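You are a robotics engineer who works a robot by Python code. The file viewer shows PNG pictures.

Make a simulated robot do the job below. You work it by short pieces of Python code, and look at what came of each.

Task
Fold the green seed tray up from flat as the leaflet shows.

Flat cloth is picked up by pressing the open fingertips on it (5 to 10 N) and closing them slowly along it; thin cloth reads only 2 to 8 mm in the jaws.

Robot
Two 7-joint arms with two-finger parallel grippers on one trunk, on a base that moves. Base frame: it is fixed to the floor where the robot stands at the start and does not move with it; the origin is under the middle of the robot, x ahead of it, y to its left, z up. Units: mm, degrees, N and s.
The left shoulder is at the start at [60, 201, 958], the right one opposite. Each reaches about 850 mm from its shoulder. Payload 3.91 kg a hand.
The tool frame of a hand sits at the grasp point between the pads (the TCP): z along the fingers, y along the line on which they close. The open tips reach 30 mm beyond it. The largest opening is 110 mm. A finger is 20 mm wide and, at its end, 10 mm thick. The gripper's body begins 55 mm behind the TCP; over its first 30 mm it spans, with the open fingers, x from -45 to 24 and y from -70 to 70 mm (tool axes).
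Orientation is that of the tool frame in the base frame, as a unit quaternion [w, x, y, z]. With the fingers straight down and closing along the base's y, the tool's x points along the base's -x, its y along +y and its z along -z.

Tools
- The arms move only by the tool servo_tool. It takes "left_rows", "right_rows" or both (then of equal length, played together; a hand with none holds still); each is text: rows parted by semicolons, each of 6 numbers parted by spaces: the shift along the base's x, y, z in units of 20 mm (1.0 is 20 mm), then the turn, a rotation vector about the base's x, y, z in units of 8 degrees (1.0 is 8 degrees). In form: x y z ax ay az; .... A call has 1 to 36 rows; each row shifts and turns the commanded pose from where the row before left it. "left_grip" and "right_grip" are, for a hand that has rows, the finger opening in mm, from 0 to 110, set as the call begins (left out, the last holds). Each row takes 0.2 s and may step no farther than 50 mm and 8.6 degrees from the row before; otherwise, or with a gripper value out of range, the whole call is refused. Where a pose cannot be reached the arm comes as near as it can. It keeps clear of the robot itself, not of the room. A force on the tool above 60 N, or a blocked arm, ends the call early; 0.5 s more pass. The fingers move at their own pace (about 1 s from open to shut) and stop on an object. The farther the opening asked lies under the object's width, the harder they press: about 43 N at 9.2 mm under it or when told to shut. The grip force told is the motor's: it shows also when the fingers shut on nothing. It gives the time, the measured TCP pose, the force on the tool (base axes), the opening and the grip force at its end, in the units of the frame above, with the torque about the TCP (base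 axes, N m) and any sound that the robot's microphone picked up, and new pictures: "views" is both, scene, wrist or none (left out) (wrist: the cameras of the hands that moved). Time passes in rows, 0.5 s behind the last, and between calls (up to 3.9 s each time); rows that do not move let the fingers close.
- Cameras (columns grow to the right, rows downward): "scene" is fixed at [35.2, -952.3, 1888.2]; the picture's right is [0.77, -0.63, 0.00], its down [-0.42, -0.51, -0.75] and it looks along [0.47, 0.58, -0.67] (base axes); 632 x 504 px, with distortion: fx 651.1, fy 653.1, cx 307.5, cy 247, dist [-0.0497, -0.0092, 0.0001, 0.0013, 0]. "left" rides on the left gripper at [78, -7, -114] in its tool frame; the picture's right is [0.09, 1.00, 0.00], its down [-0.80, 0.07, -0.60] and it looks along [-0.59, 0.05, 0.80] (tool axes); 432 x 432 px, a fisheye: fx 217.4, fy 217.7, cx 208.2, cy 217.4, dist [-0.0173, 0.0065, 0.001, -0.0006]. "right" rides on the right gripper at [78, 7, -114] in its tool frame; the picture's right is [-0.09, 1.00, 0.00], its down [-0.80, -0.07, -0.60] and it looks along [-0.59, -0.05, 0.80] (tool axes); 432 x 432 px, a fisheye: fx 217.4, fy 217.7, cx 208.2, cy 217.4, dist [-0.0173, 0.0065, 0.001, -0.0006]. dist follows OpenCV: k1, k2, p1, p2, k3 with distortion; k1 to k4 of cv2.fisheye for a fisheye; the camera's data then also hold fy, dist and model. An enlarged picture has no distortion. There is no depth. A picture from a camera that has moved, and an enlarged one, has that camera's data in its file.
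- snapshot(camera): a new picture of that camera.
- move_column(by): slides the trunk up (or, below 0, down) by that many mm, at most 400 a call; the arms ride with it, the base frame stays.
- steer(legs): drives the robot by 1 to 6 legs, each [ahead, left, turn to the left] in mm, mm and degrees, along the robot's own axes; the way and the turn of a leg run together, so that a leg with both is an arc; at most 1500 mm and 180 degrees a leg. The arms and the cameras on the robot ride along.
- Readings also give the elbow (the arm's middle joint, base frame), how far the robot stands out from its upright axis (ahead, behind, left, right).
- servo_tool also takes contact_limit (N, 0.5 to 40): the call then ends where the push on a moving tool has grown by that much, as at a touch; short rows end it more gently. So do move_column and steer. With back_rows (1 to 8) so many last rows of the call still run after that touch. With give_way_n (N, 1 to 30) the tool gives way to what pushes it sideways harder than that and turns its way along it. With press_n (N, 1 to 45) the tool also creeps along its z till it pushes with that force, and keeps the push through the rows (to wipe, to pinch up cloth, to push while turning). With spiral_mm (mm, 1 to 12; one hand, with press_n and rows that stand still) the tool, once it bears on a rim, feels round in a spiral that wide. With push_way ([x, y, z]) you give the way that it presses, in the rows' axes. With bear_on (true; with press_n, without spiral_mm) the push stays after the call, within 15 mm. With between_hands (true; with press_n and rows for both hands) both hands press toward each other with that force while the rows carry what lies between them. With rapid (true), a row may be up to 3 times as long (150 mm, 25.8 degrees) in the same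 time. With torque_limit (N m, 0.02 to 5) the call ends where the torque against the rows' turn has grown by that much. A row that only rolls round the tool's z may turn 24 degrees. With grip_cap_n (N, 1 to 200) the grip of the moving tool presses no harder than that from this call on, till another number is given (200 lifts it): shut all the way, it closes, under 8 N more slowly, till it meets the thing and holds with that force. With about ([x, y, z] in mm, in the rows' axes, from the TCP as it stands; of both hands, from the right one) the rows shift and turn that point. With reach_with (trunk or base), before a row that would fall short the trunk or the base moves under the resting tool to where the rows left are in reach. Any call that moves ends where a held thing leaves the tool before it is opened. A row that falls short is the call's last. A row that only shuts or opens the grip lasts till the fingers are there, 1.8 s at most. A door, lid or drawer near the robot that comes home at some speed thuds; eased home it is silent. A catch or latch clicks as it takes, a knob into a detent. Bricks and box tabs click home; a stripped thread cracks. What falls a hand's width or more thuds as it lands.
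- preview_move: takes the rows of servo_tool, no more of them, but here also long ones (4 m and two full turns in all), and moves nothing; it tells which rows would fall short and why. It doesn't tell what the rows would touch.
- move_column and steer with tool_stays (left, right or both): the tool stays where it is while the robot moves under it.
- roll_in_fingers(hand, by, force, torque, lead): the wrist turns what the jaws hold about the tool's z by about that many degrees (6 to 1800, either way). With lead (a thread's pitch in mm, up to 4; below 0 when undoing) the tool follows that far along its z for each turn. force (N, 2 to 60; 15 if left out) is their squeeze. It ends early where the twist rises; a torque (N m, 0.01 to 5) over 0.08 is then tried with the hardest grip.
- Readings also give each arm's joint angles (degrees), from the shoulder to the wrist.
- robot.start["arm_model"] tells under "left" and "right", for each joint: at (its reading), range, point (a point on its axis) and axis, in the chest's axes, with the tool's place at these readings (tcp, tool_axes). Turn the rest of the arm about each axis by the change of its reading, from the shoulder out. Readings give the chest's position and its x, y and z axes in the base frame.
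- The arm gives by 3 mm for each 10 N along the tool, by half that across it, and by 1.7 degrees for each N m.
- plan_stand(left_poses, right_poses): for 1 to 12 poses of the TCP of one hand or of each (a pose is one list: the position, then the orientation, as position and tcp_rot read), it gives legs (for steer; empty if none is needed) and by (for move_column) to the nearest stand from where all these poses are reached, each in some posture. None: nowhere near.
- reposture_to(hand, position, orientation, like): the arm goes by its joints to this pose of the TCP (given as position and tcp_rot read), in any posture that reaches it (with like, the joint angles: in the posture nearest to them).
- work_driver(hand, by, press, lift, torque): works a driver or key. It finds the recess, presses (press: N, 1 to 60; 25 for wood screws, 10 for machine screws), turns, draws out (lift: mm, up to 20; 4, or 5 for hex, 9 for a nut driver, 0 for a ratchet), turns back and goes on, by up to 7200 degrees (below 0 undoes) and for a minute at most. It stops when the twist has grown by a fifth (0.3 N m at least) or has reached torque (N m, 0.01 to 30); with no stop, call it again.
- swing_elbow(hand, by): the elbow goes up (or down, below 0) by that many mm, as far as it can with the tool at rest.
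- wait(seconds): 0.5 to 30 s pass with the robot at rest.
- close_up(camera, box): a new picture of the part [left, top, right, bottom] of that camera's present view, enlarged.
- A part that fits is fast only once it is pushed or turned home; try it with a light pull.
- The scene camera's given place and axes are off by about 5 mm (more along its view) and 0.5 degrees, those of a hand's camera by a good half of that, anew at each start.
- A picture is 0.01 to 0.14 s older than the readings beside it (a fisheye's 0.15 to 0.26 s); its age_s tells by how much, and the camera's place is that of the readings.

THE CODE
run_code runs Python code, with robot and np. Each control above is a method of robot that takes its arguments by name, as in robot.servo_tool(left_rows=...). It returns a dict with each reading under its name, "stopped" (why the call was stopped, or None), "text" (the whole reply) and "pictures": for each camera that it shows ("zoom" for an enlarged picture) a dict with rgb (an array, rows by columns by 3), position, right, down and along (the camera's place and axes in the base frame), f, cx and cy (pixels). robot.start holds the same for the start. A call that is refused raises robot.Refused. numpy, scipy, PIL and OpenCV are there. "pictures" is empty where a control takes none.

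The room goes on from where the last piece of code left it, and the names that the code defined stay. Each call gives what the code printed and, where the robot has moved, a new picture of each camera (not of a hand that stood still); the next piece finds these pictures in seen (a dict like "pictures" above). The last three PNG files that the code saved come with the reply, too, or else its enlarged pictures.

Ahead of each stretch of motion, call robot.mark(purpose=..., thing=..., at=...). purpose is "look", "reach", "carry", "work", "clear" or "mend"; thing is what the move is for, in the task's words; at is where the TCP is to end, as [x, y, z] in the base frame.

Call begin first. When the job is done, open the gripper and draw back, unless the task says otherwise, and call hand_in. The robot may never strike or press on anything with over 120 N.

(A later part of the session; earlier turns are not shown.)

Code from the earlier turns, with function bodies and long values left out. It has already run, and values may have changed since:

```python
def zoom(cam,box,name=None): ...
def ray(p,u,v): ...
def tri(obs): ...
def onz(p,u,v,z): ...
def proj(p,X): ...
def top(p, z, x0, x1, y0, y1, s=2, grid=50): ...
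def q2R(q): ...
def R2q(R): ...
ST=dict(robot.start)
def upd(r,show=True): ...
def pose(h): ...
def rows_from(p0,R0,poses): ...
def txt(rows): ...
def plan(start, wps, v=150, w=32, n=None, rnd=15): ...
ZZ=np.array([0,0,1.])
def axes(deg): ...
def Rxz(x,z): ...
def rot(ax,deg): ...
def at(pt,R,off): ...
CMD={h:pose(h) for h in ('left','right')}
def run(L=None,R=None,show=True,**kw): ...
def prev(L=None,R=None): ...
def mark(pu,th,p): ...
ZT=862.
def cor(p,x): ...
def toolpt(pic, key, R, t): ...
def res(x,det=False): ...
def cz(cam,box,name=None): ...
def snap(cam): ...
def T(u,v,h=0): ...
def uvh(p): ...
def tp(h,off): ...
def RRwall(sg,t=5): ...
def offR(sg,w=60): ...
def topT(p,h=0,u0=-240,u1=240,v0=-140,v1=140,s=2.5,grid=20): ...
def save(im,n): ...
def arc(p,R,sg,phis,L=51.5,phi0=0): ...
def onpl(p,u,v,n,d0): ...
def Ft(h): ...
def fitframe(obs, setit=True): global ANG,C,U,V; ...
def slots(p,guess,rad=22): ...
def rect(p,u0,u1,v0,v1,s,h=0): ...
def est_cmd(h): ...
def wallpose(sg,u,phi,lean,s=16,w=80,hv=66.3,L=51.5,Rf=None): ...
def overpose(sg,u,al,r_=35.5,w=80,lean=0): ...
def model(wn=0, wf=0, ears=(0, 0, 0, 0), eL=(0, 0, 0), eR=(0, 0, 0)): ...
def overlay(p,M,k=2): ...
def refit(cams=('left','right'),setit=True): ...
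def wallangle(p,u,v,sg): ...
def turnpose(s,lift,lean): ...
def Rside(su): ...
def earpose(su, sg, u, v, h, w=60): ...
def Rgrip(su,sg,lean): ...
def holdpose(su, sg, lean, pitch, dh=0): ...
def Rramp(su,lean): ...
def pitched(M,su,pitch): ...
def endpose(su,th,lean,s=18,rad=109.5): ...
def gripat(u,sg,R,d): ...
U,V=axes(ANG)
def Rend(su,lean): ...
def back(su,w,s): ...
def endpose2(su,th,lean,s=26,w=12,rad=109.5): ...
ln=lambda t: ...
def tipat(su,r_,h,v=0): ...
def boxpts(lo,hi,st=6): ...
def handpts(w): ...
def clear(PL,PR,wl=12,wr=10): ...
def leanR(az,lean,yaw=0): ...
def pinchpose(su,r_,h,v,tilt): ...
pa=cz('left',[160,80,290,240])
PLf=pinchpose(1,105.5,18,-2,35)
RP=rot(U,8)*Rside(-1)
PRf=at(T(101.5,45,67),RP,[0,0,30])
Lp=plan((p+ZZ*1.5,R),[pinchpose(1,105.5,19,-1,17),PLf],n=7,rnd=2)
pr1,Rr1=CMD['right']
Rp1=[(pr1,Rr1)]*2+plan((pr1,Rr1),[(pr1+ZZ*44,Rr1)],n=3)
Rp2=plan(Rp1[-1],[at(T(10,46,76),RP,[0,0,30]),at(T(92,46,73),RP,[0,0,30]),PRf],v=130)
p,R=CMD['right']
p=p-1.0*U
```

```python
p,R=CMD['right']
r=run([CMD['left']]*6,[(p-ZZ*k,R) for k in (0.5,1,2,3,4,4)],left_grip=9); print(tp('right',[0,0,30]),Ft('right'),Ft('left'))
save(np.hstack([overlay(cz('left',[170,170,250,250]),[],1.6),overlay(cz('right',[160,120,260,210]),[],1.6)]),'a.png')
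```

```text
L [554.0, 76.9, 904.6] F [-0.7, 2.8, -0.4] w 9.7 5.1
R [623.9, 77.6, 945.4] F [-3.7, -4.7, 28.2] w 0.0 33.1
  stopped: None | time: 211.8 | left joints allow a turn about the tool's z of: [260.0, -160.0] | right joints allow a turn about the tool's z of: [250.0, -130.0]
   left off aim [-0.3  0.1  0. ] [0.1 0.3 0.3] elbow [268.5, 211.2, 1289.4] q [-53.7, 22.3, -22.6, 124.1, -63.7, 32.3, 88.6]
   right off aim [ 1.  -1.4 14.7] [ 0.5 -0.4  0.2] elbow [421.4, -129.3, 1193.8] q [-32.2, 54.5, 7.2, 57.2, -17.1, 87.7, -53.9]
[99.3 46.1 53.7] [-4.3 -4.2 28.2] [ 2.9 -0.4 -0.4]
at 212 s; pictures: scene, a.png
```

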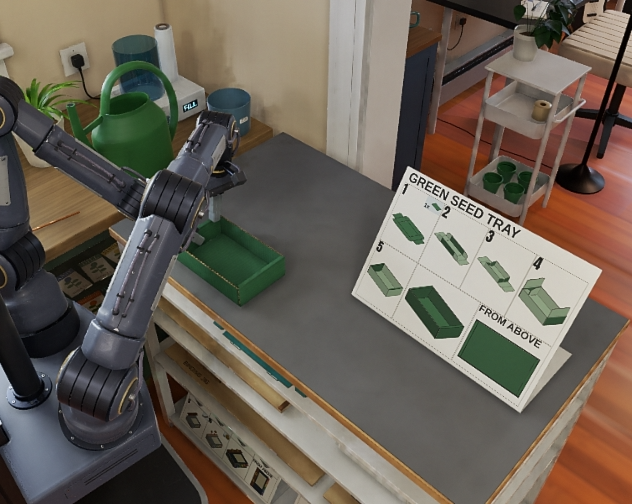

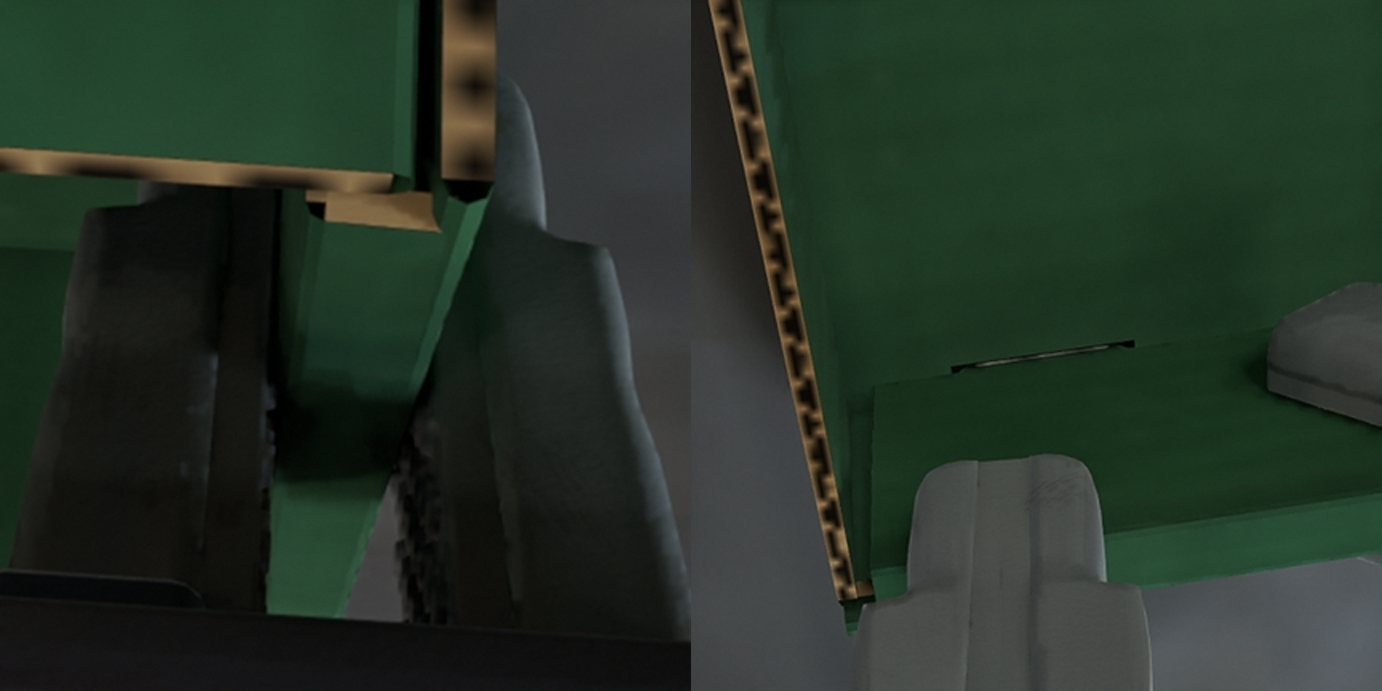

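```python
r=run([CMD['left']]*4,left_grip=26); print(tp('right',[0,0,30]),Ft('right'),Ft('left'))
save(np.hstack([overlay(cz('left',[170,170,250,250]),[],1.6),overlay(cz('right',[160,120,260,210]),[],1.6)]),'a.png'); save(overlay(cz('right',[185,145,240,185]),[],2),'b.png')
```

```text
L [554.0, 76.6, 904.0] F [0.6, -0.2, 0.0] w 25.6 0.1
R [623.2, 79.8, 944.2] F [-2.0, -0.4, 27.9] w 0.0 33.1
  stopped: None | time: 213.6 | left joints allow a turn about the tool's z of: [260.0, -160.0]
   left off aim [-0.3 -0.2 -0.6] [-0.   0.3 -0.3] elbow [265.5, 214.9, 1287.1] q [-53.7, 22.1, -22.4, 124.2, -63.6, 32.2, 88.1]
[101.7  45.6  52.5] [-0.2 -2.  27.9] [-0.3  0.6  0. ]
at 214 s; pictures: scene, left, a.png, b.png
```

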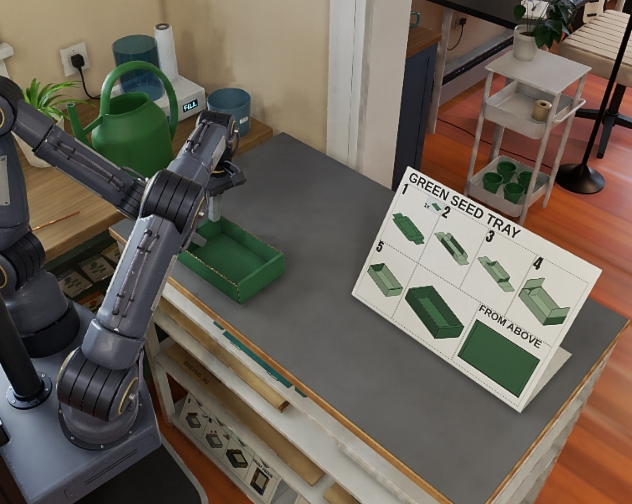

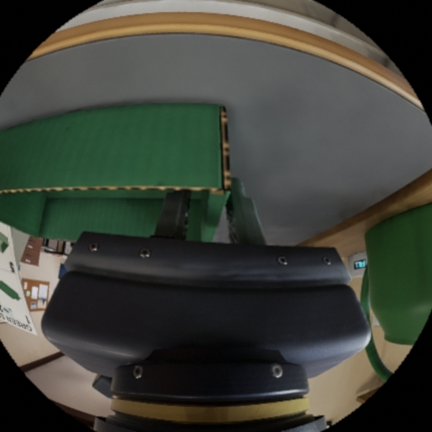

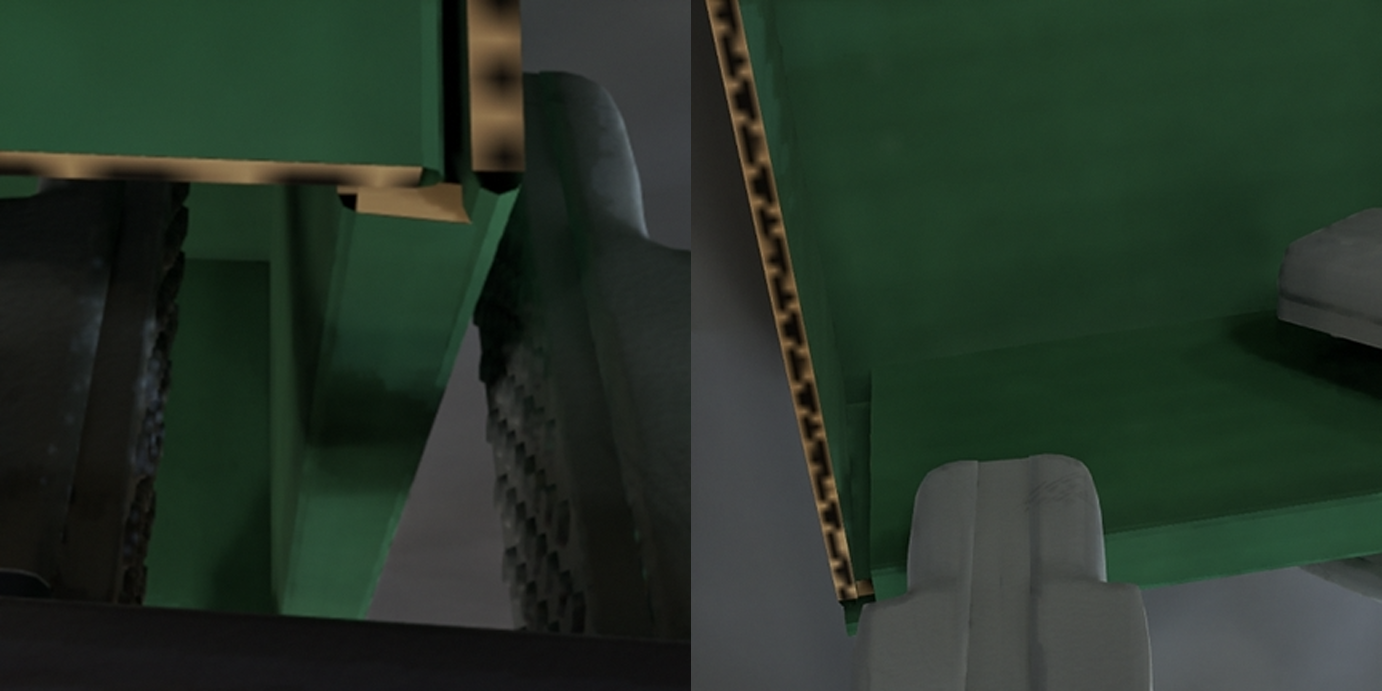

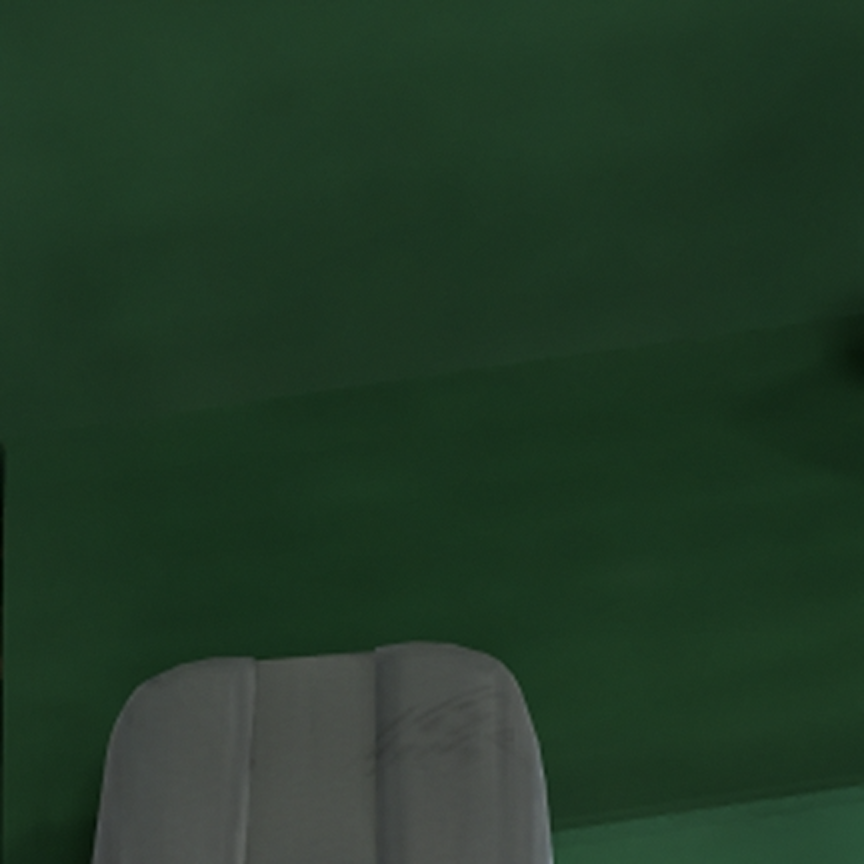

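```python
lz=cz('left',[170,90,260,240]); rz=cz('right',[160,130,350,230])
def bright(im,g=0.6): return (255*(im/255.)**g).astype(np.uint8)
def ulines(us,h): return [np.array([[u_,-66,h],[u_,66,h]],float) for u_ in us]
save(bright(overlay(lz,[],2.5)),'a.png'); save(bright(topT(cz('right',[165,140,235,200]),0,80,120,10,75,s=14,grid=5)),'b.png'); save(bright(overlay(cz('scene',[175,200,245,265]),[],1.6)),'c.png')
print(uvh(lz['position']),uvh(rz['position']))
```

```text
[  98.  -150.2   91.6] [ 20.4  58.  192.6]
at 214 s; pictures: a.png, b.png, c.png
```

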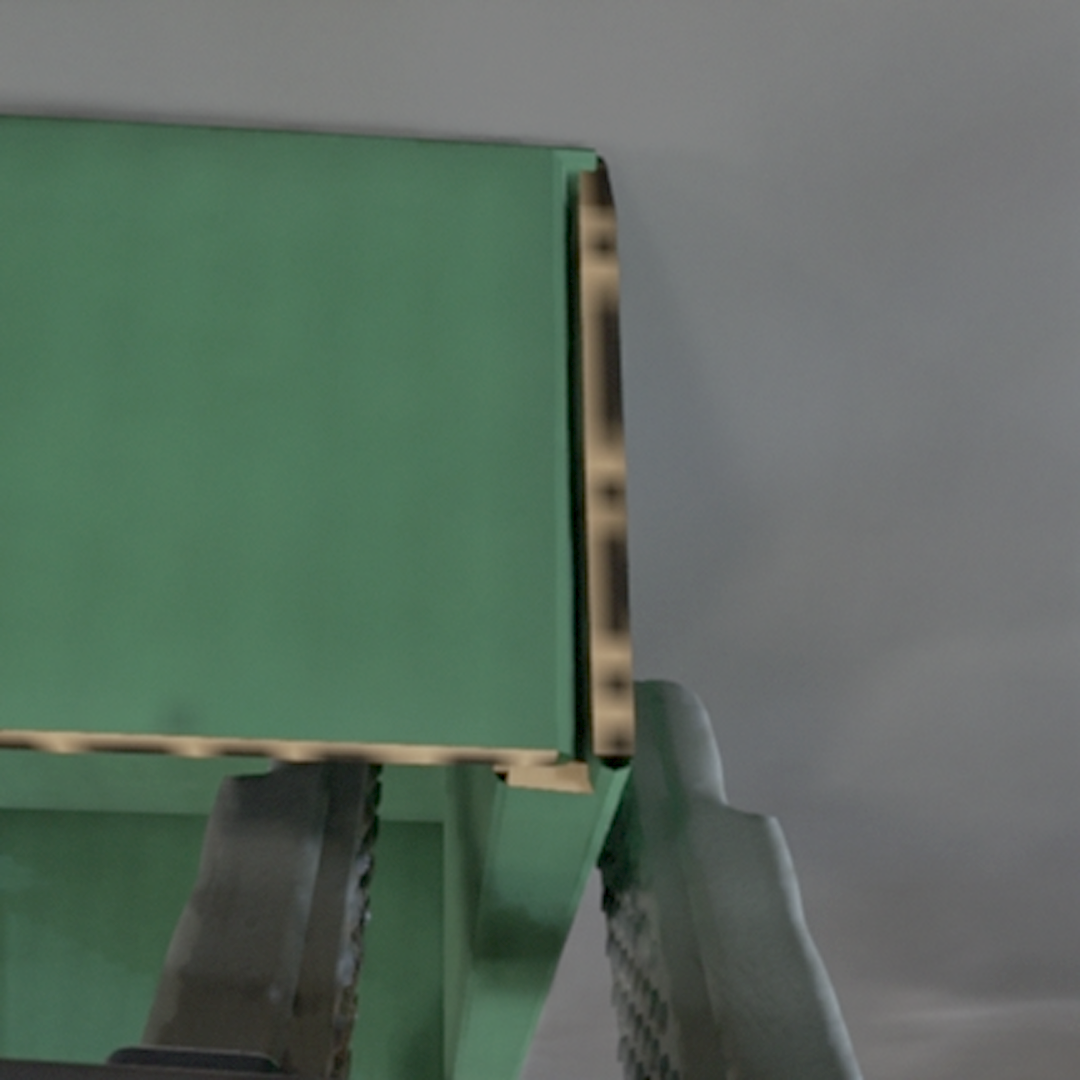

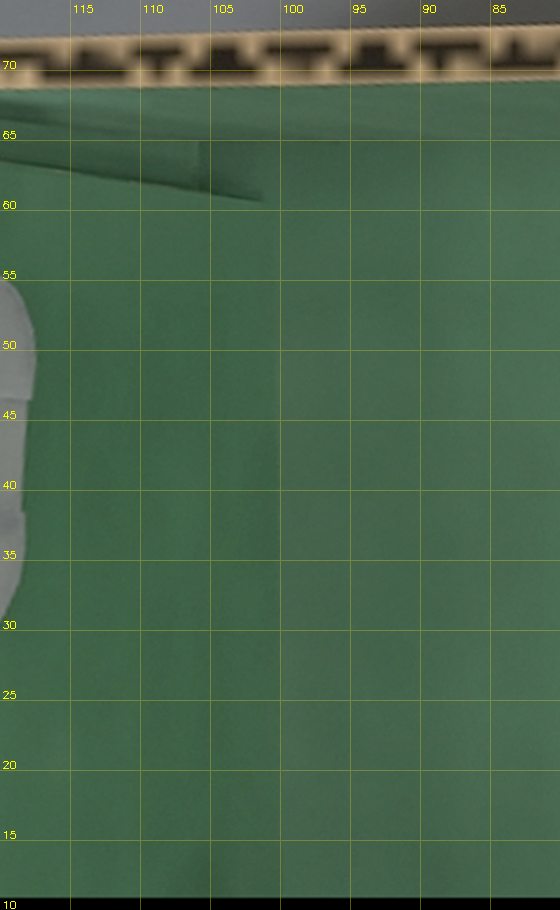

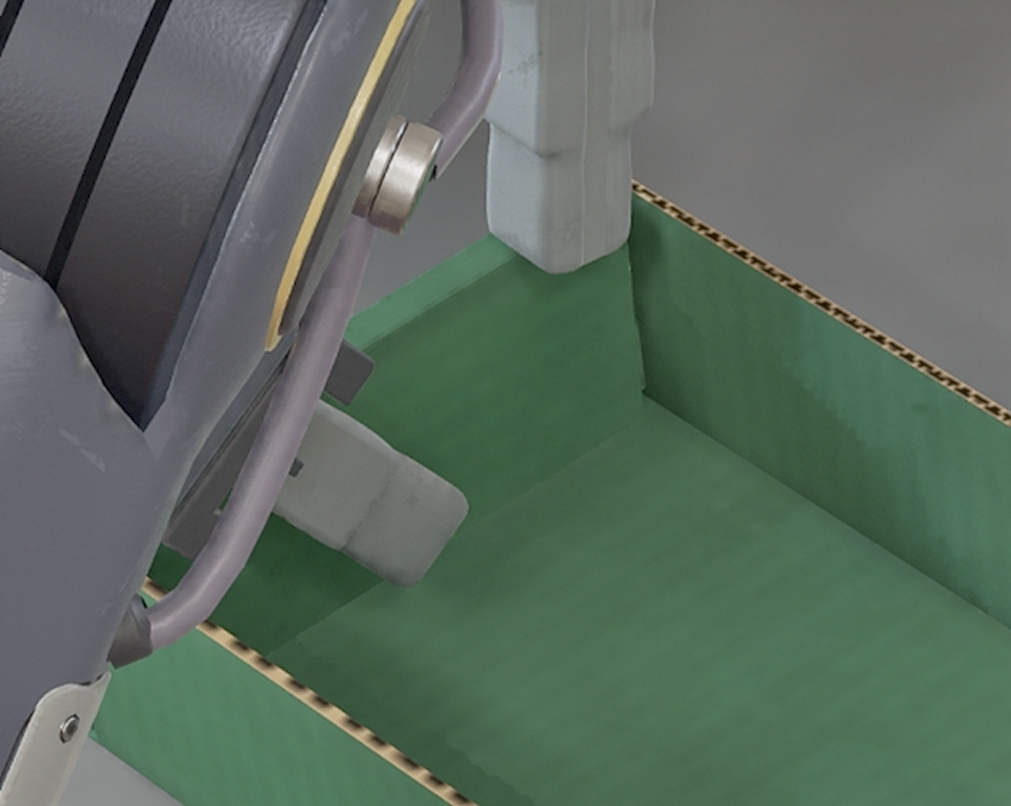

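```python
print(uvh(onz(lz,443/2.5,820/2.5,ZT)),uvh(onpl(lz,616/2.5,205/2.5,V,-68)),uvh(onpl(lz,634/2.5,750/2.5,V,-68)))
p,R=CMD['right']
mark('clear','top fold of the left end wall',p+24*ZZ)
r=run(R=[(p+ZZ*k,R) for k in (4,9,14,18,22,25)]); print(tp('right',[0,0,30]),Ft('right'),Ft('left'))
lz=cz('left',[170,90,260,240])
save(bright(overlay(lz,[],2.5)),'a.png'); save(bright(overlay(cz('right',[160,120,260,210]),[],2)),'b.png'); save(bright(overlay(cz('scene',[175,200,245,265]),[],1.6)),'c.png')
```

```text
[99.8 61.7  0. ] [108.9 -68.    3. ] [111.2 -68.   50. ]
L [556.5, 76.3, 904.5] F [0.3, 0.1, 0.6] w 25.6 0.1
R [624.1, 81.0, 955.9] F [-0.5, 0.8, -0.3] w 0.0 33.0
  stopped: None | time: 215.4 | right joints allow a turn about the tool's z of: [250.0, -130.0]
   right off aim [1.2 2.  0.2] [-0.  -0.   0.2] elbow [423.4, -128.5, 1193.8] q [-32.9, 54.4, 7.2, 55.3, -17.1, 90.2, -53.8]
[102.4  46.5  64.2] [ 0.8 -0.4 -0.3] [0.1 0.3 0.6]
at 215 s; pictures: scene, right, a.png, b.png, c.png
```

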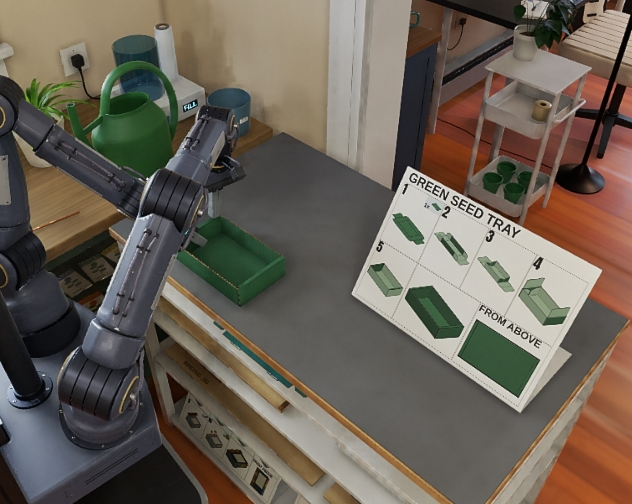

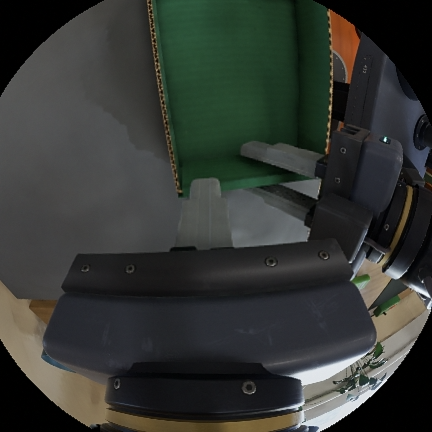

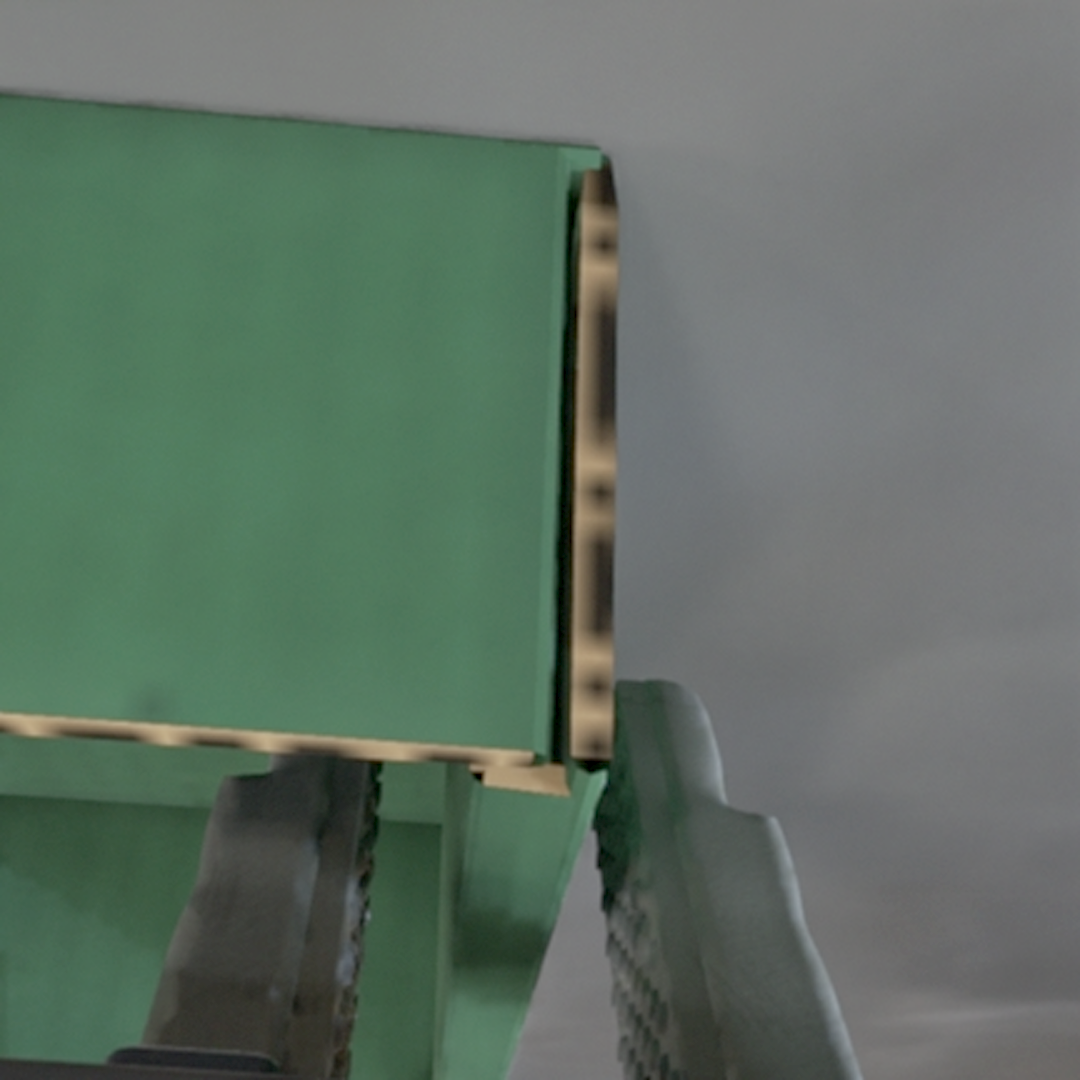

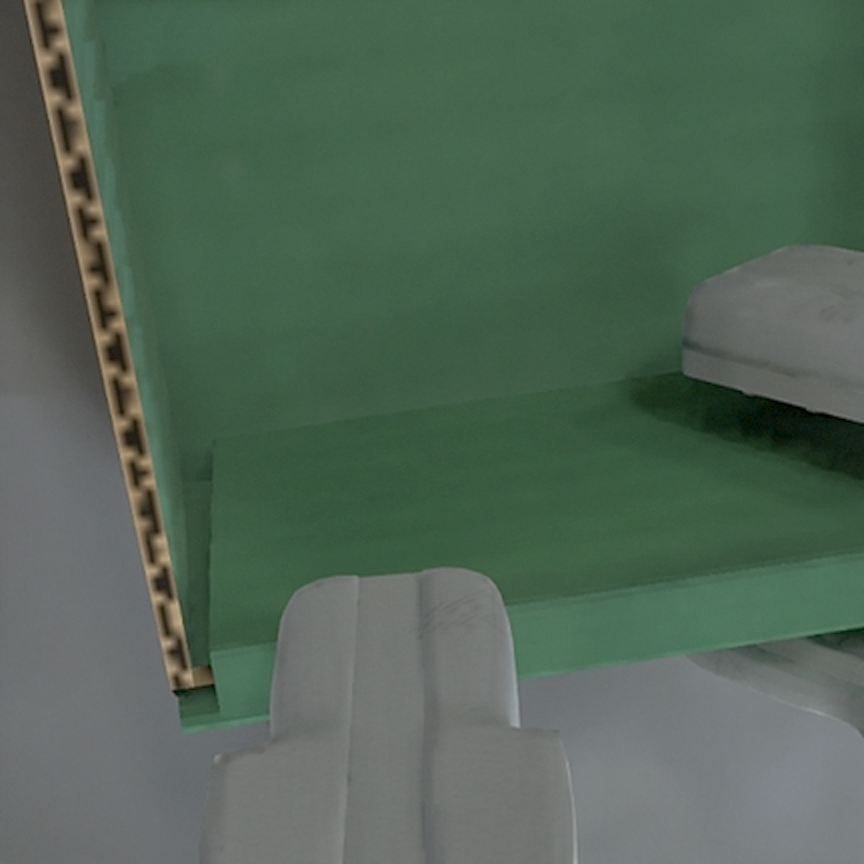

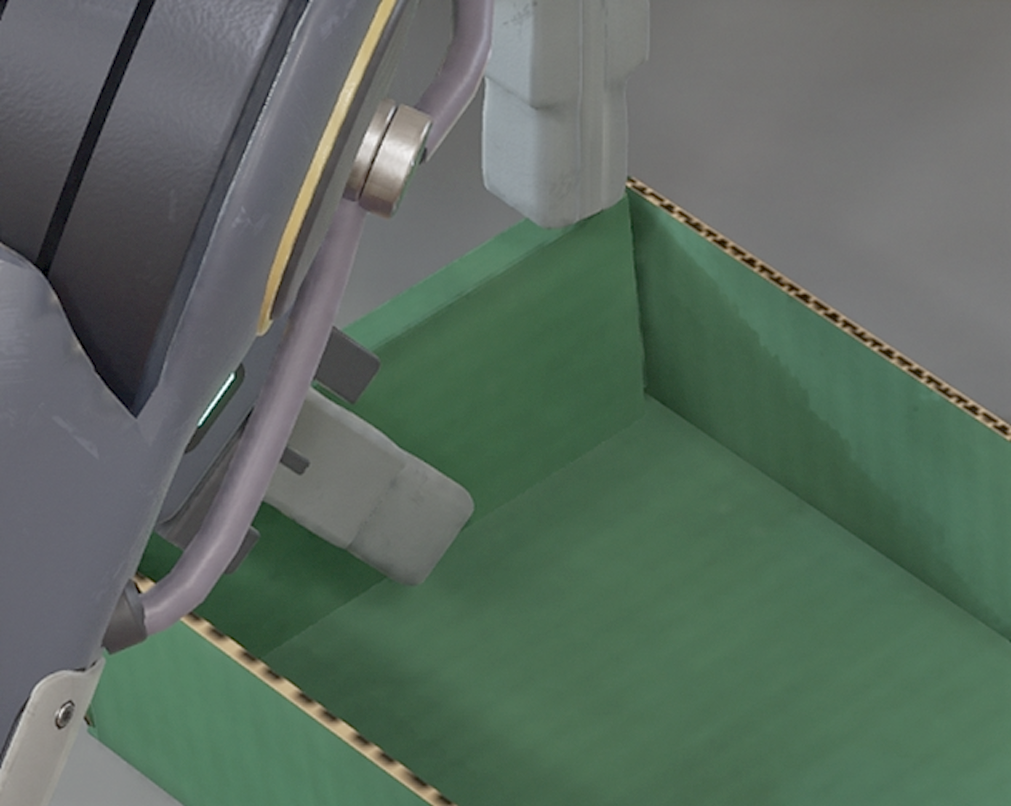

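```python
p,R=CMD['left']
Lp=plan((p,R),[(p-R.apply([0,0,62]),R),at(T(150,-70,110),rot(U,-15)*Rend(1,0),[0,0,30])],v=100,rnd=10)
pr1,Rr1=CMD['right']
Rp=plan((pr1,Rr1),[(pr1+ZZ*15-U*15,Rr1),(T(-98,0,100+30),Rside(-1))],v=130,rnd=10)
print([round(clear(a_,b_,26,0)) for a_,b_ in zip(Lp,Rp)])
mark('clear','green seed tray',Lp[-1][0])
if prev(Lp,Rp):
    r=run(Lp,Rp)
pl_=snap('left'); uv=proj(pl_,np.array([T(-108,-70,0),T(-108,70,0),T(-108,70,55),T(-108,-70,55),T(-85,0,0)])); print(uv.round())
bx=[int(max(0,uv[:,0].min()-5)),int(uv[:,1].min()-5),int(uv[:,0].max()+5),int(uv[:,1].max()+5)]
save(bright(overlay(cz('left',bx),[],2)),'a.png'); save(bright(overlay(cz('scene',[165,200,300,315]),[],1.6),0.8),'c.png'); save(bright(overlay(cz('right',[120,110,300,250]),[],2)),'b.png')
```

```text
[30, 31, 29, 44, 41, 63, 95, 116]
every row is in reach
L [492.2, 113.0, 999.6] F [-0.3, 0.0, 0.5] w 25.6 0.1
R [593.5, -124.7, 991.6] F [0.8, 0.4, 0.2] w 0.0 33.1
  stopped: None | time: 217.8 | left joints allow a turn about the tool's z of: [220.0, -120.0] | right joints allow a turn about the tool's z of: [300.0, -110.0]
   left off aim [ 0.8 -1.9 -1.4] [ 0.3  0.1 -0.2] elbow [205.2, 302.4, 1279.4] q [-50.9, 4.1, -17.1, 113.5, -28.0, 64.5, 49.6]
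   right off aim [-1.3 -1.1 -0.4] [-0.2 -0.3  0.1] elbow [322.5, -267.4, 1265.2] q [-17.7, 24.0, 4.7, 86.6, -21.2, 78.0, -68.0]
[[ 31. 130.]
 [ 61. 196.]
 [ 49. 220.]
 [  9. 153.]
 [ 57. 166.]]
at 218 s; pictures: scene, right, left, a.png, c.png, b.png
```

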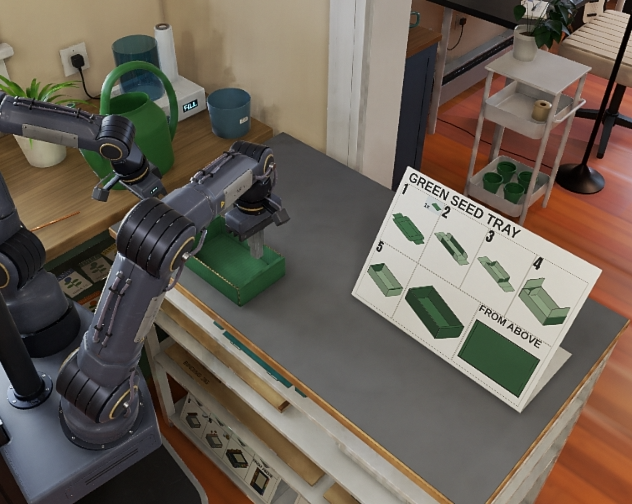

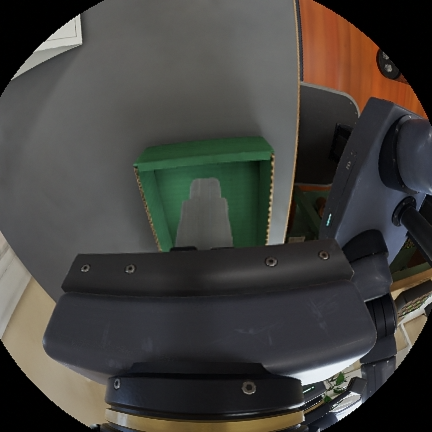

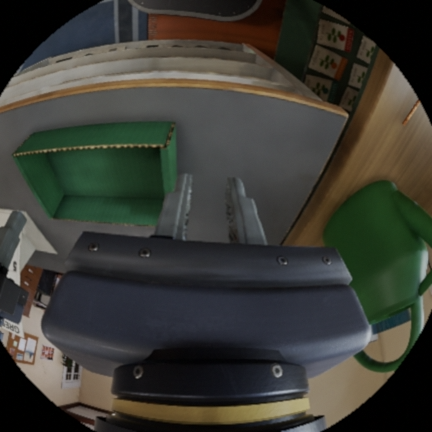

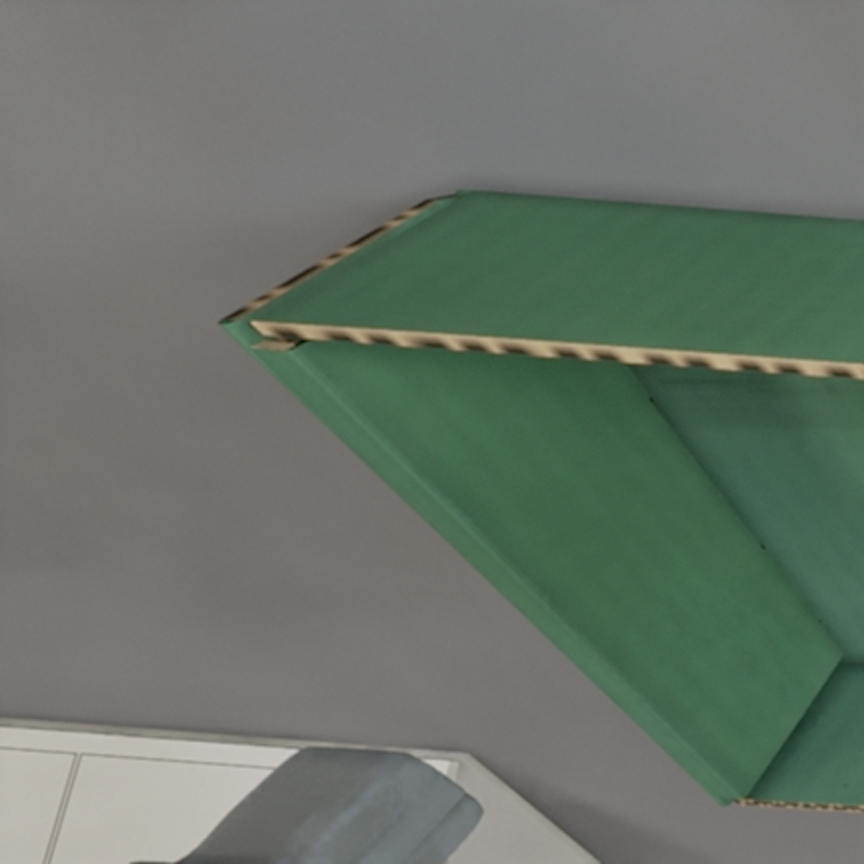

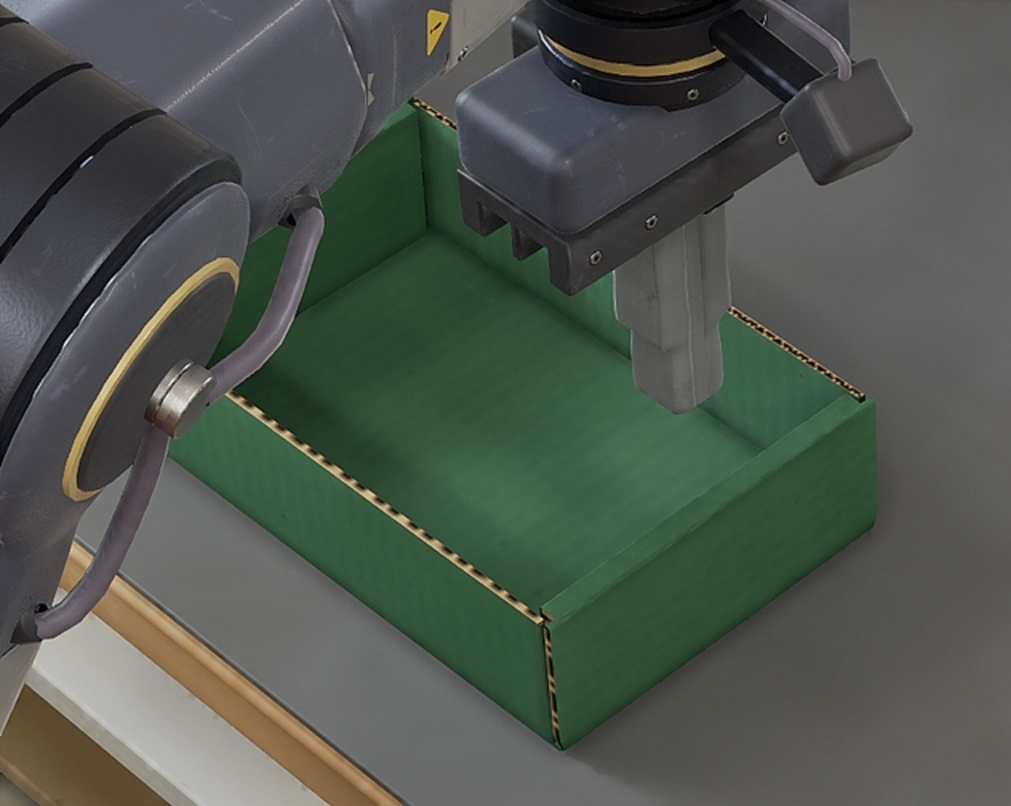

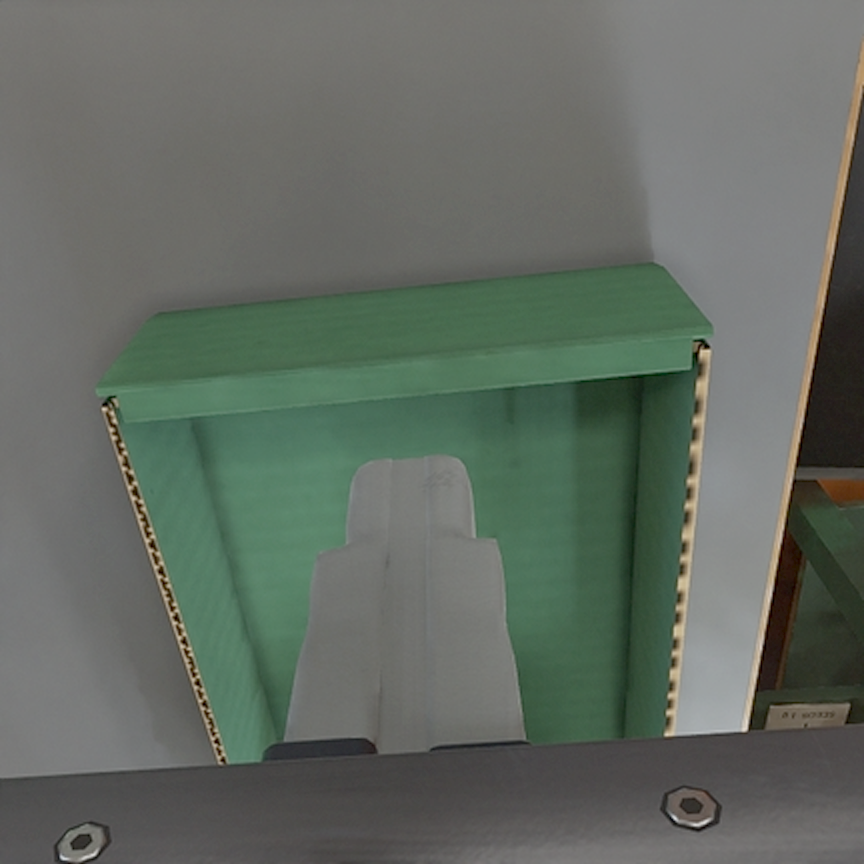

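```python
Lp=plan(CMD['left'],[(CMD['left'][0]+np.array([-25,55,70]),CMD['left'][1])],n=8)
Rp=plan(CMD['right'],[(np.array([480,-170,1085.]),CMD['right'][1])],n=8)
mark('clear','green seed tray',Rp[-1][0])
if prev(Lp,Rp): r=run(Lp,Rp,left_grip=110,right_grip=110)
r=upd(robot.wait(seconds=4))
save(bright(overlay(cz('scene',[165,200,300,315]),[],1.6),0.8),'c.png')
def boxof(p,X,m=6):
    uv=proj(p,np.array(X)); return [int(max(0,uv[:,0].min()-m)),int(max(0,uv[:,1].min()-m)),int(min(431,uv[:,0].max()+m)),int(min(431,uv[:,1].max()+m))]
X=[T(a_,b_,h_) for a_ in (-112,112) for b_ in (-70,70) for h_ in (0,55)]
save(bright(np.hstack([overlay(cz(c_,boxof(snap(c_),X)),[],1.6) for c_ in ('left','right')]),0.7),'a.png')
save(bright(overlay(cz('scene',[185,228,230,268]),[],1.5),0.7),'b.png')
```

```text
every row is in reach
L [466.6, 168.9, 1071.0] F [0.9, -0.7, 0.6] w 110.1 0.1
R [480.1, -170.6, 1085.0] F [-0.3, -0.1, -0.1] w 109.4 0.1
  stopped: None | time: 220.6 | left joints allow a turn about the tool's z of: [220.0, -130.0] | right joints allow a turn about the tool's z of: [240.0, -100.0]
   left off aim [ 0.2 -1.   0. ] [ 0.2  0.2 -0.3] elbow [163.0, 348.8, 1260.9] q [-50.5, -7.4, -15.8, 107.5, -28.6, 80.8, 42.9]
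   right off aim [ 0.1 -0.6  0. ] [-0.1 -0.3  0.1] elbow [201.9, -317.3, 1278.0] q [-19.6, 1.8, 7.1, 94.7, -18.3, 92.5, -68.8]
L [467.2, 169.3, 1070.0] F [0.2, 0.0, -0.3] w 110.1 0.1
R [480.1, -170.6, 1085.0] F [-0.4, 0.0, -0.7] w 109.4 0.1
  stopped: None | time: 224.6
at 225 s; pictures: scene, right, left, c.png, a.png, b.png
```

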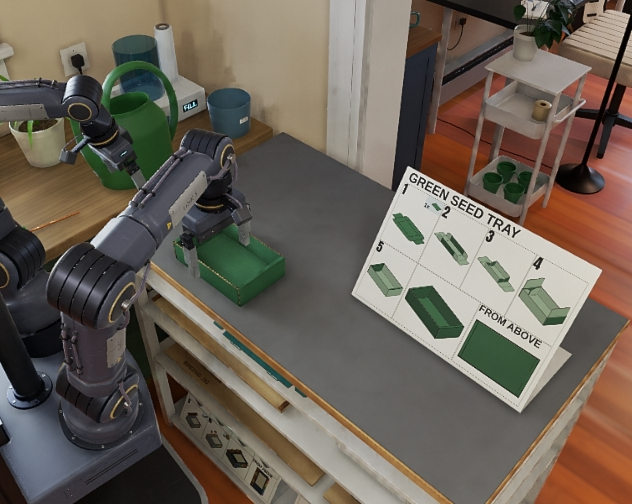

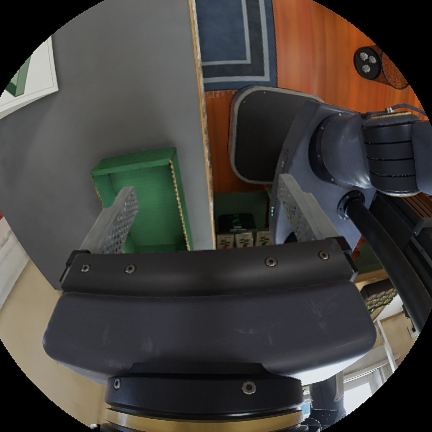

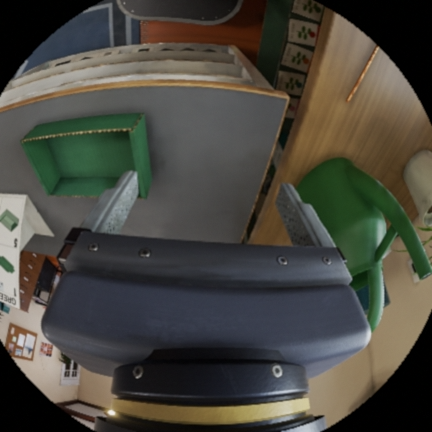

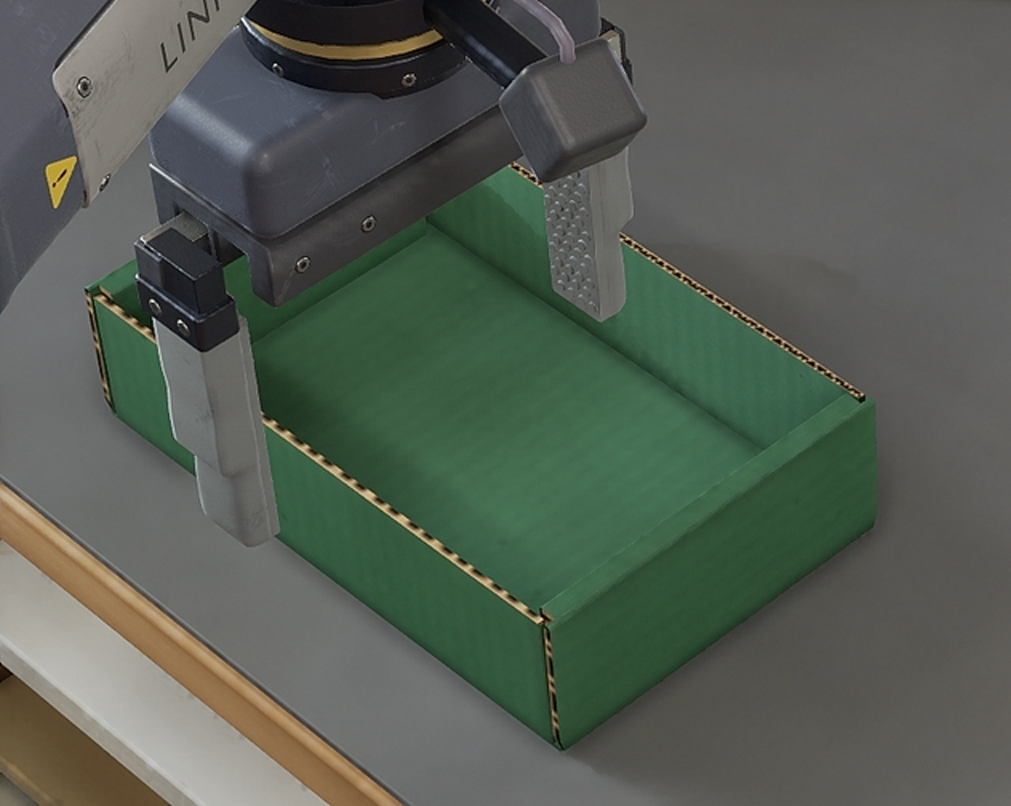

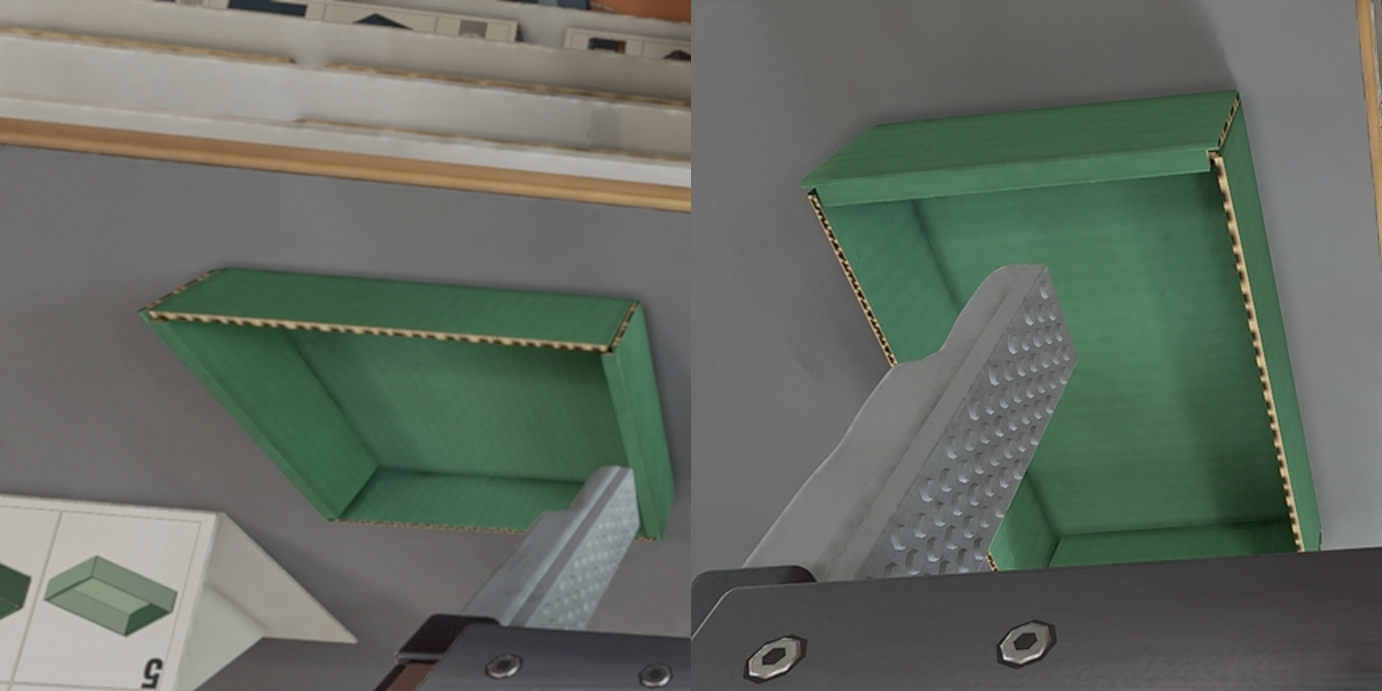

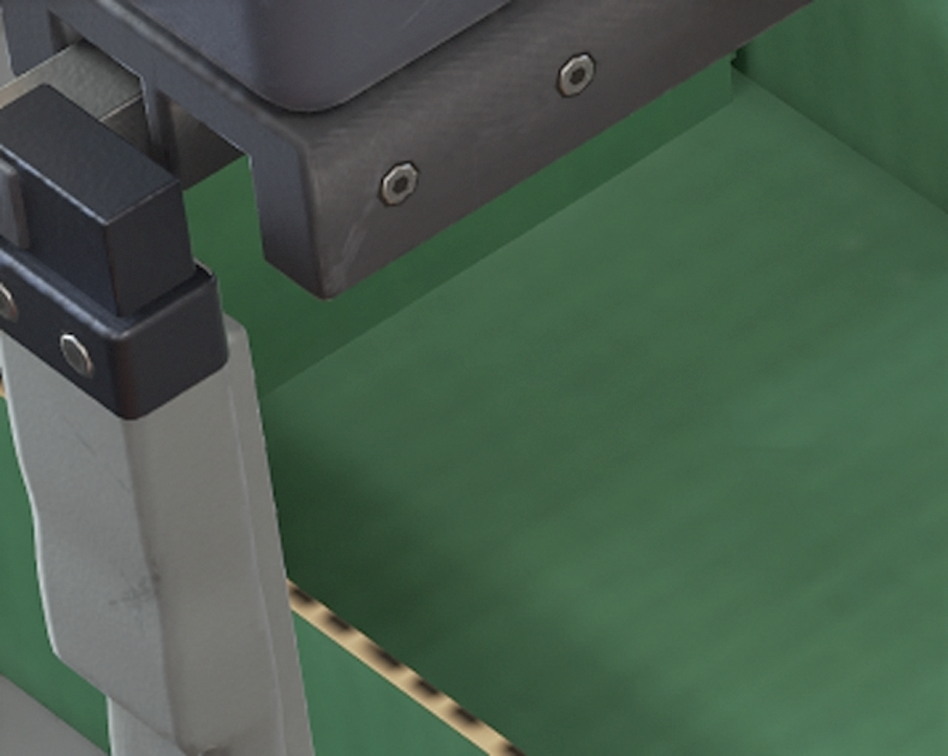

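Request:
hand_in()

```text
Handed in.
```

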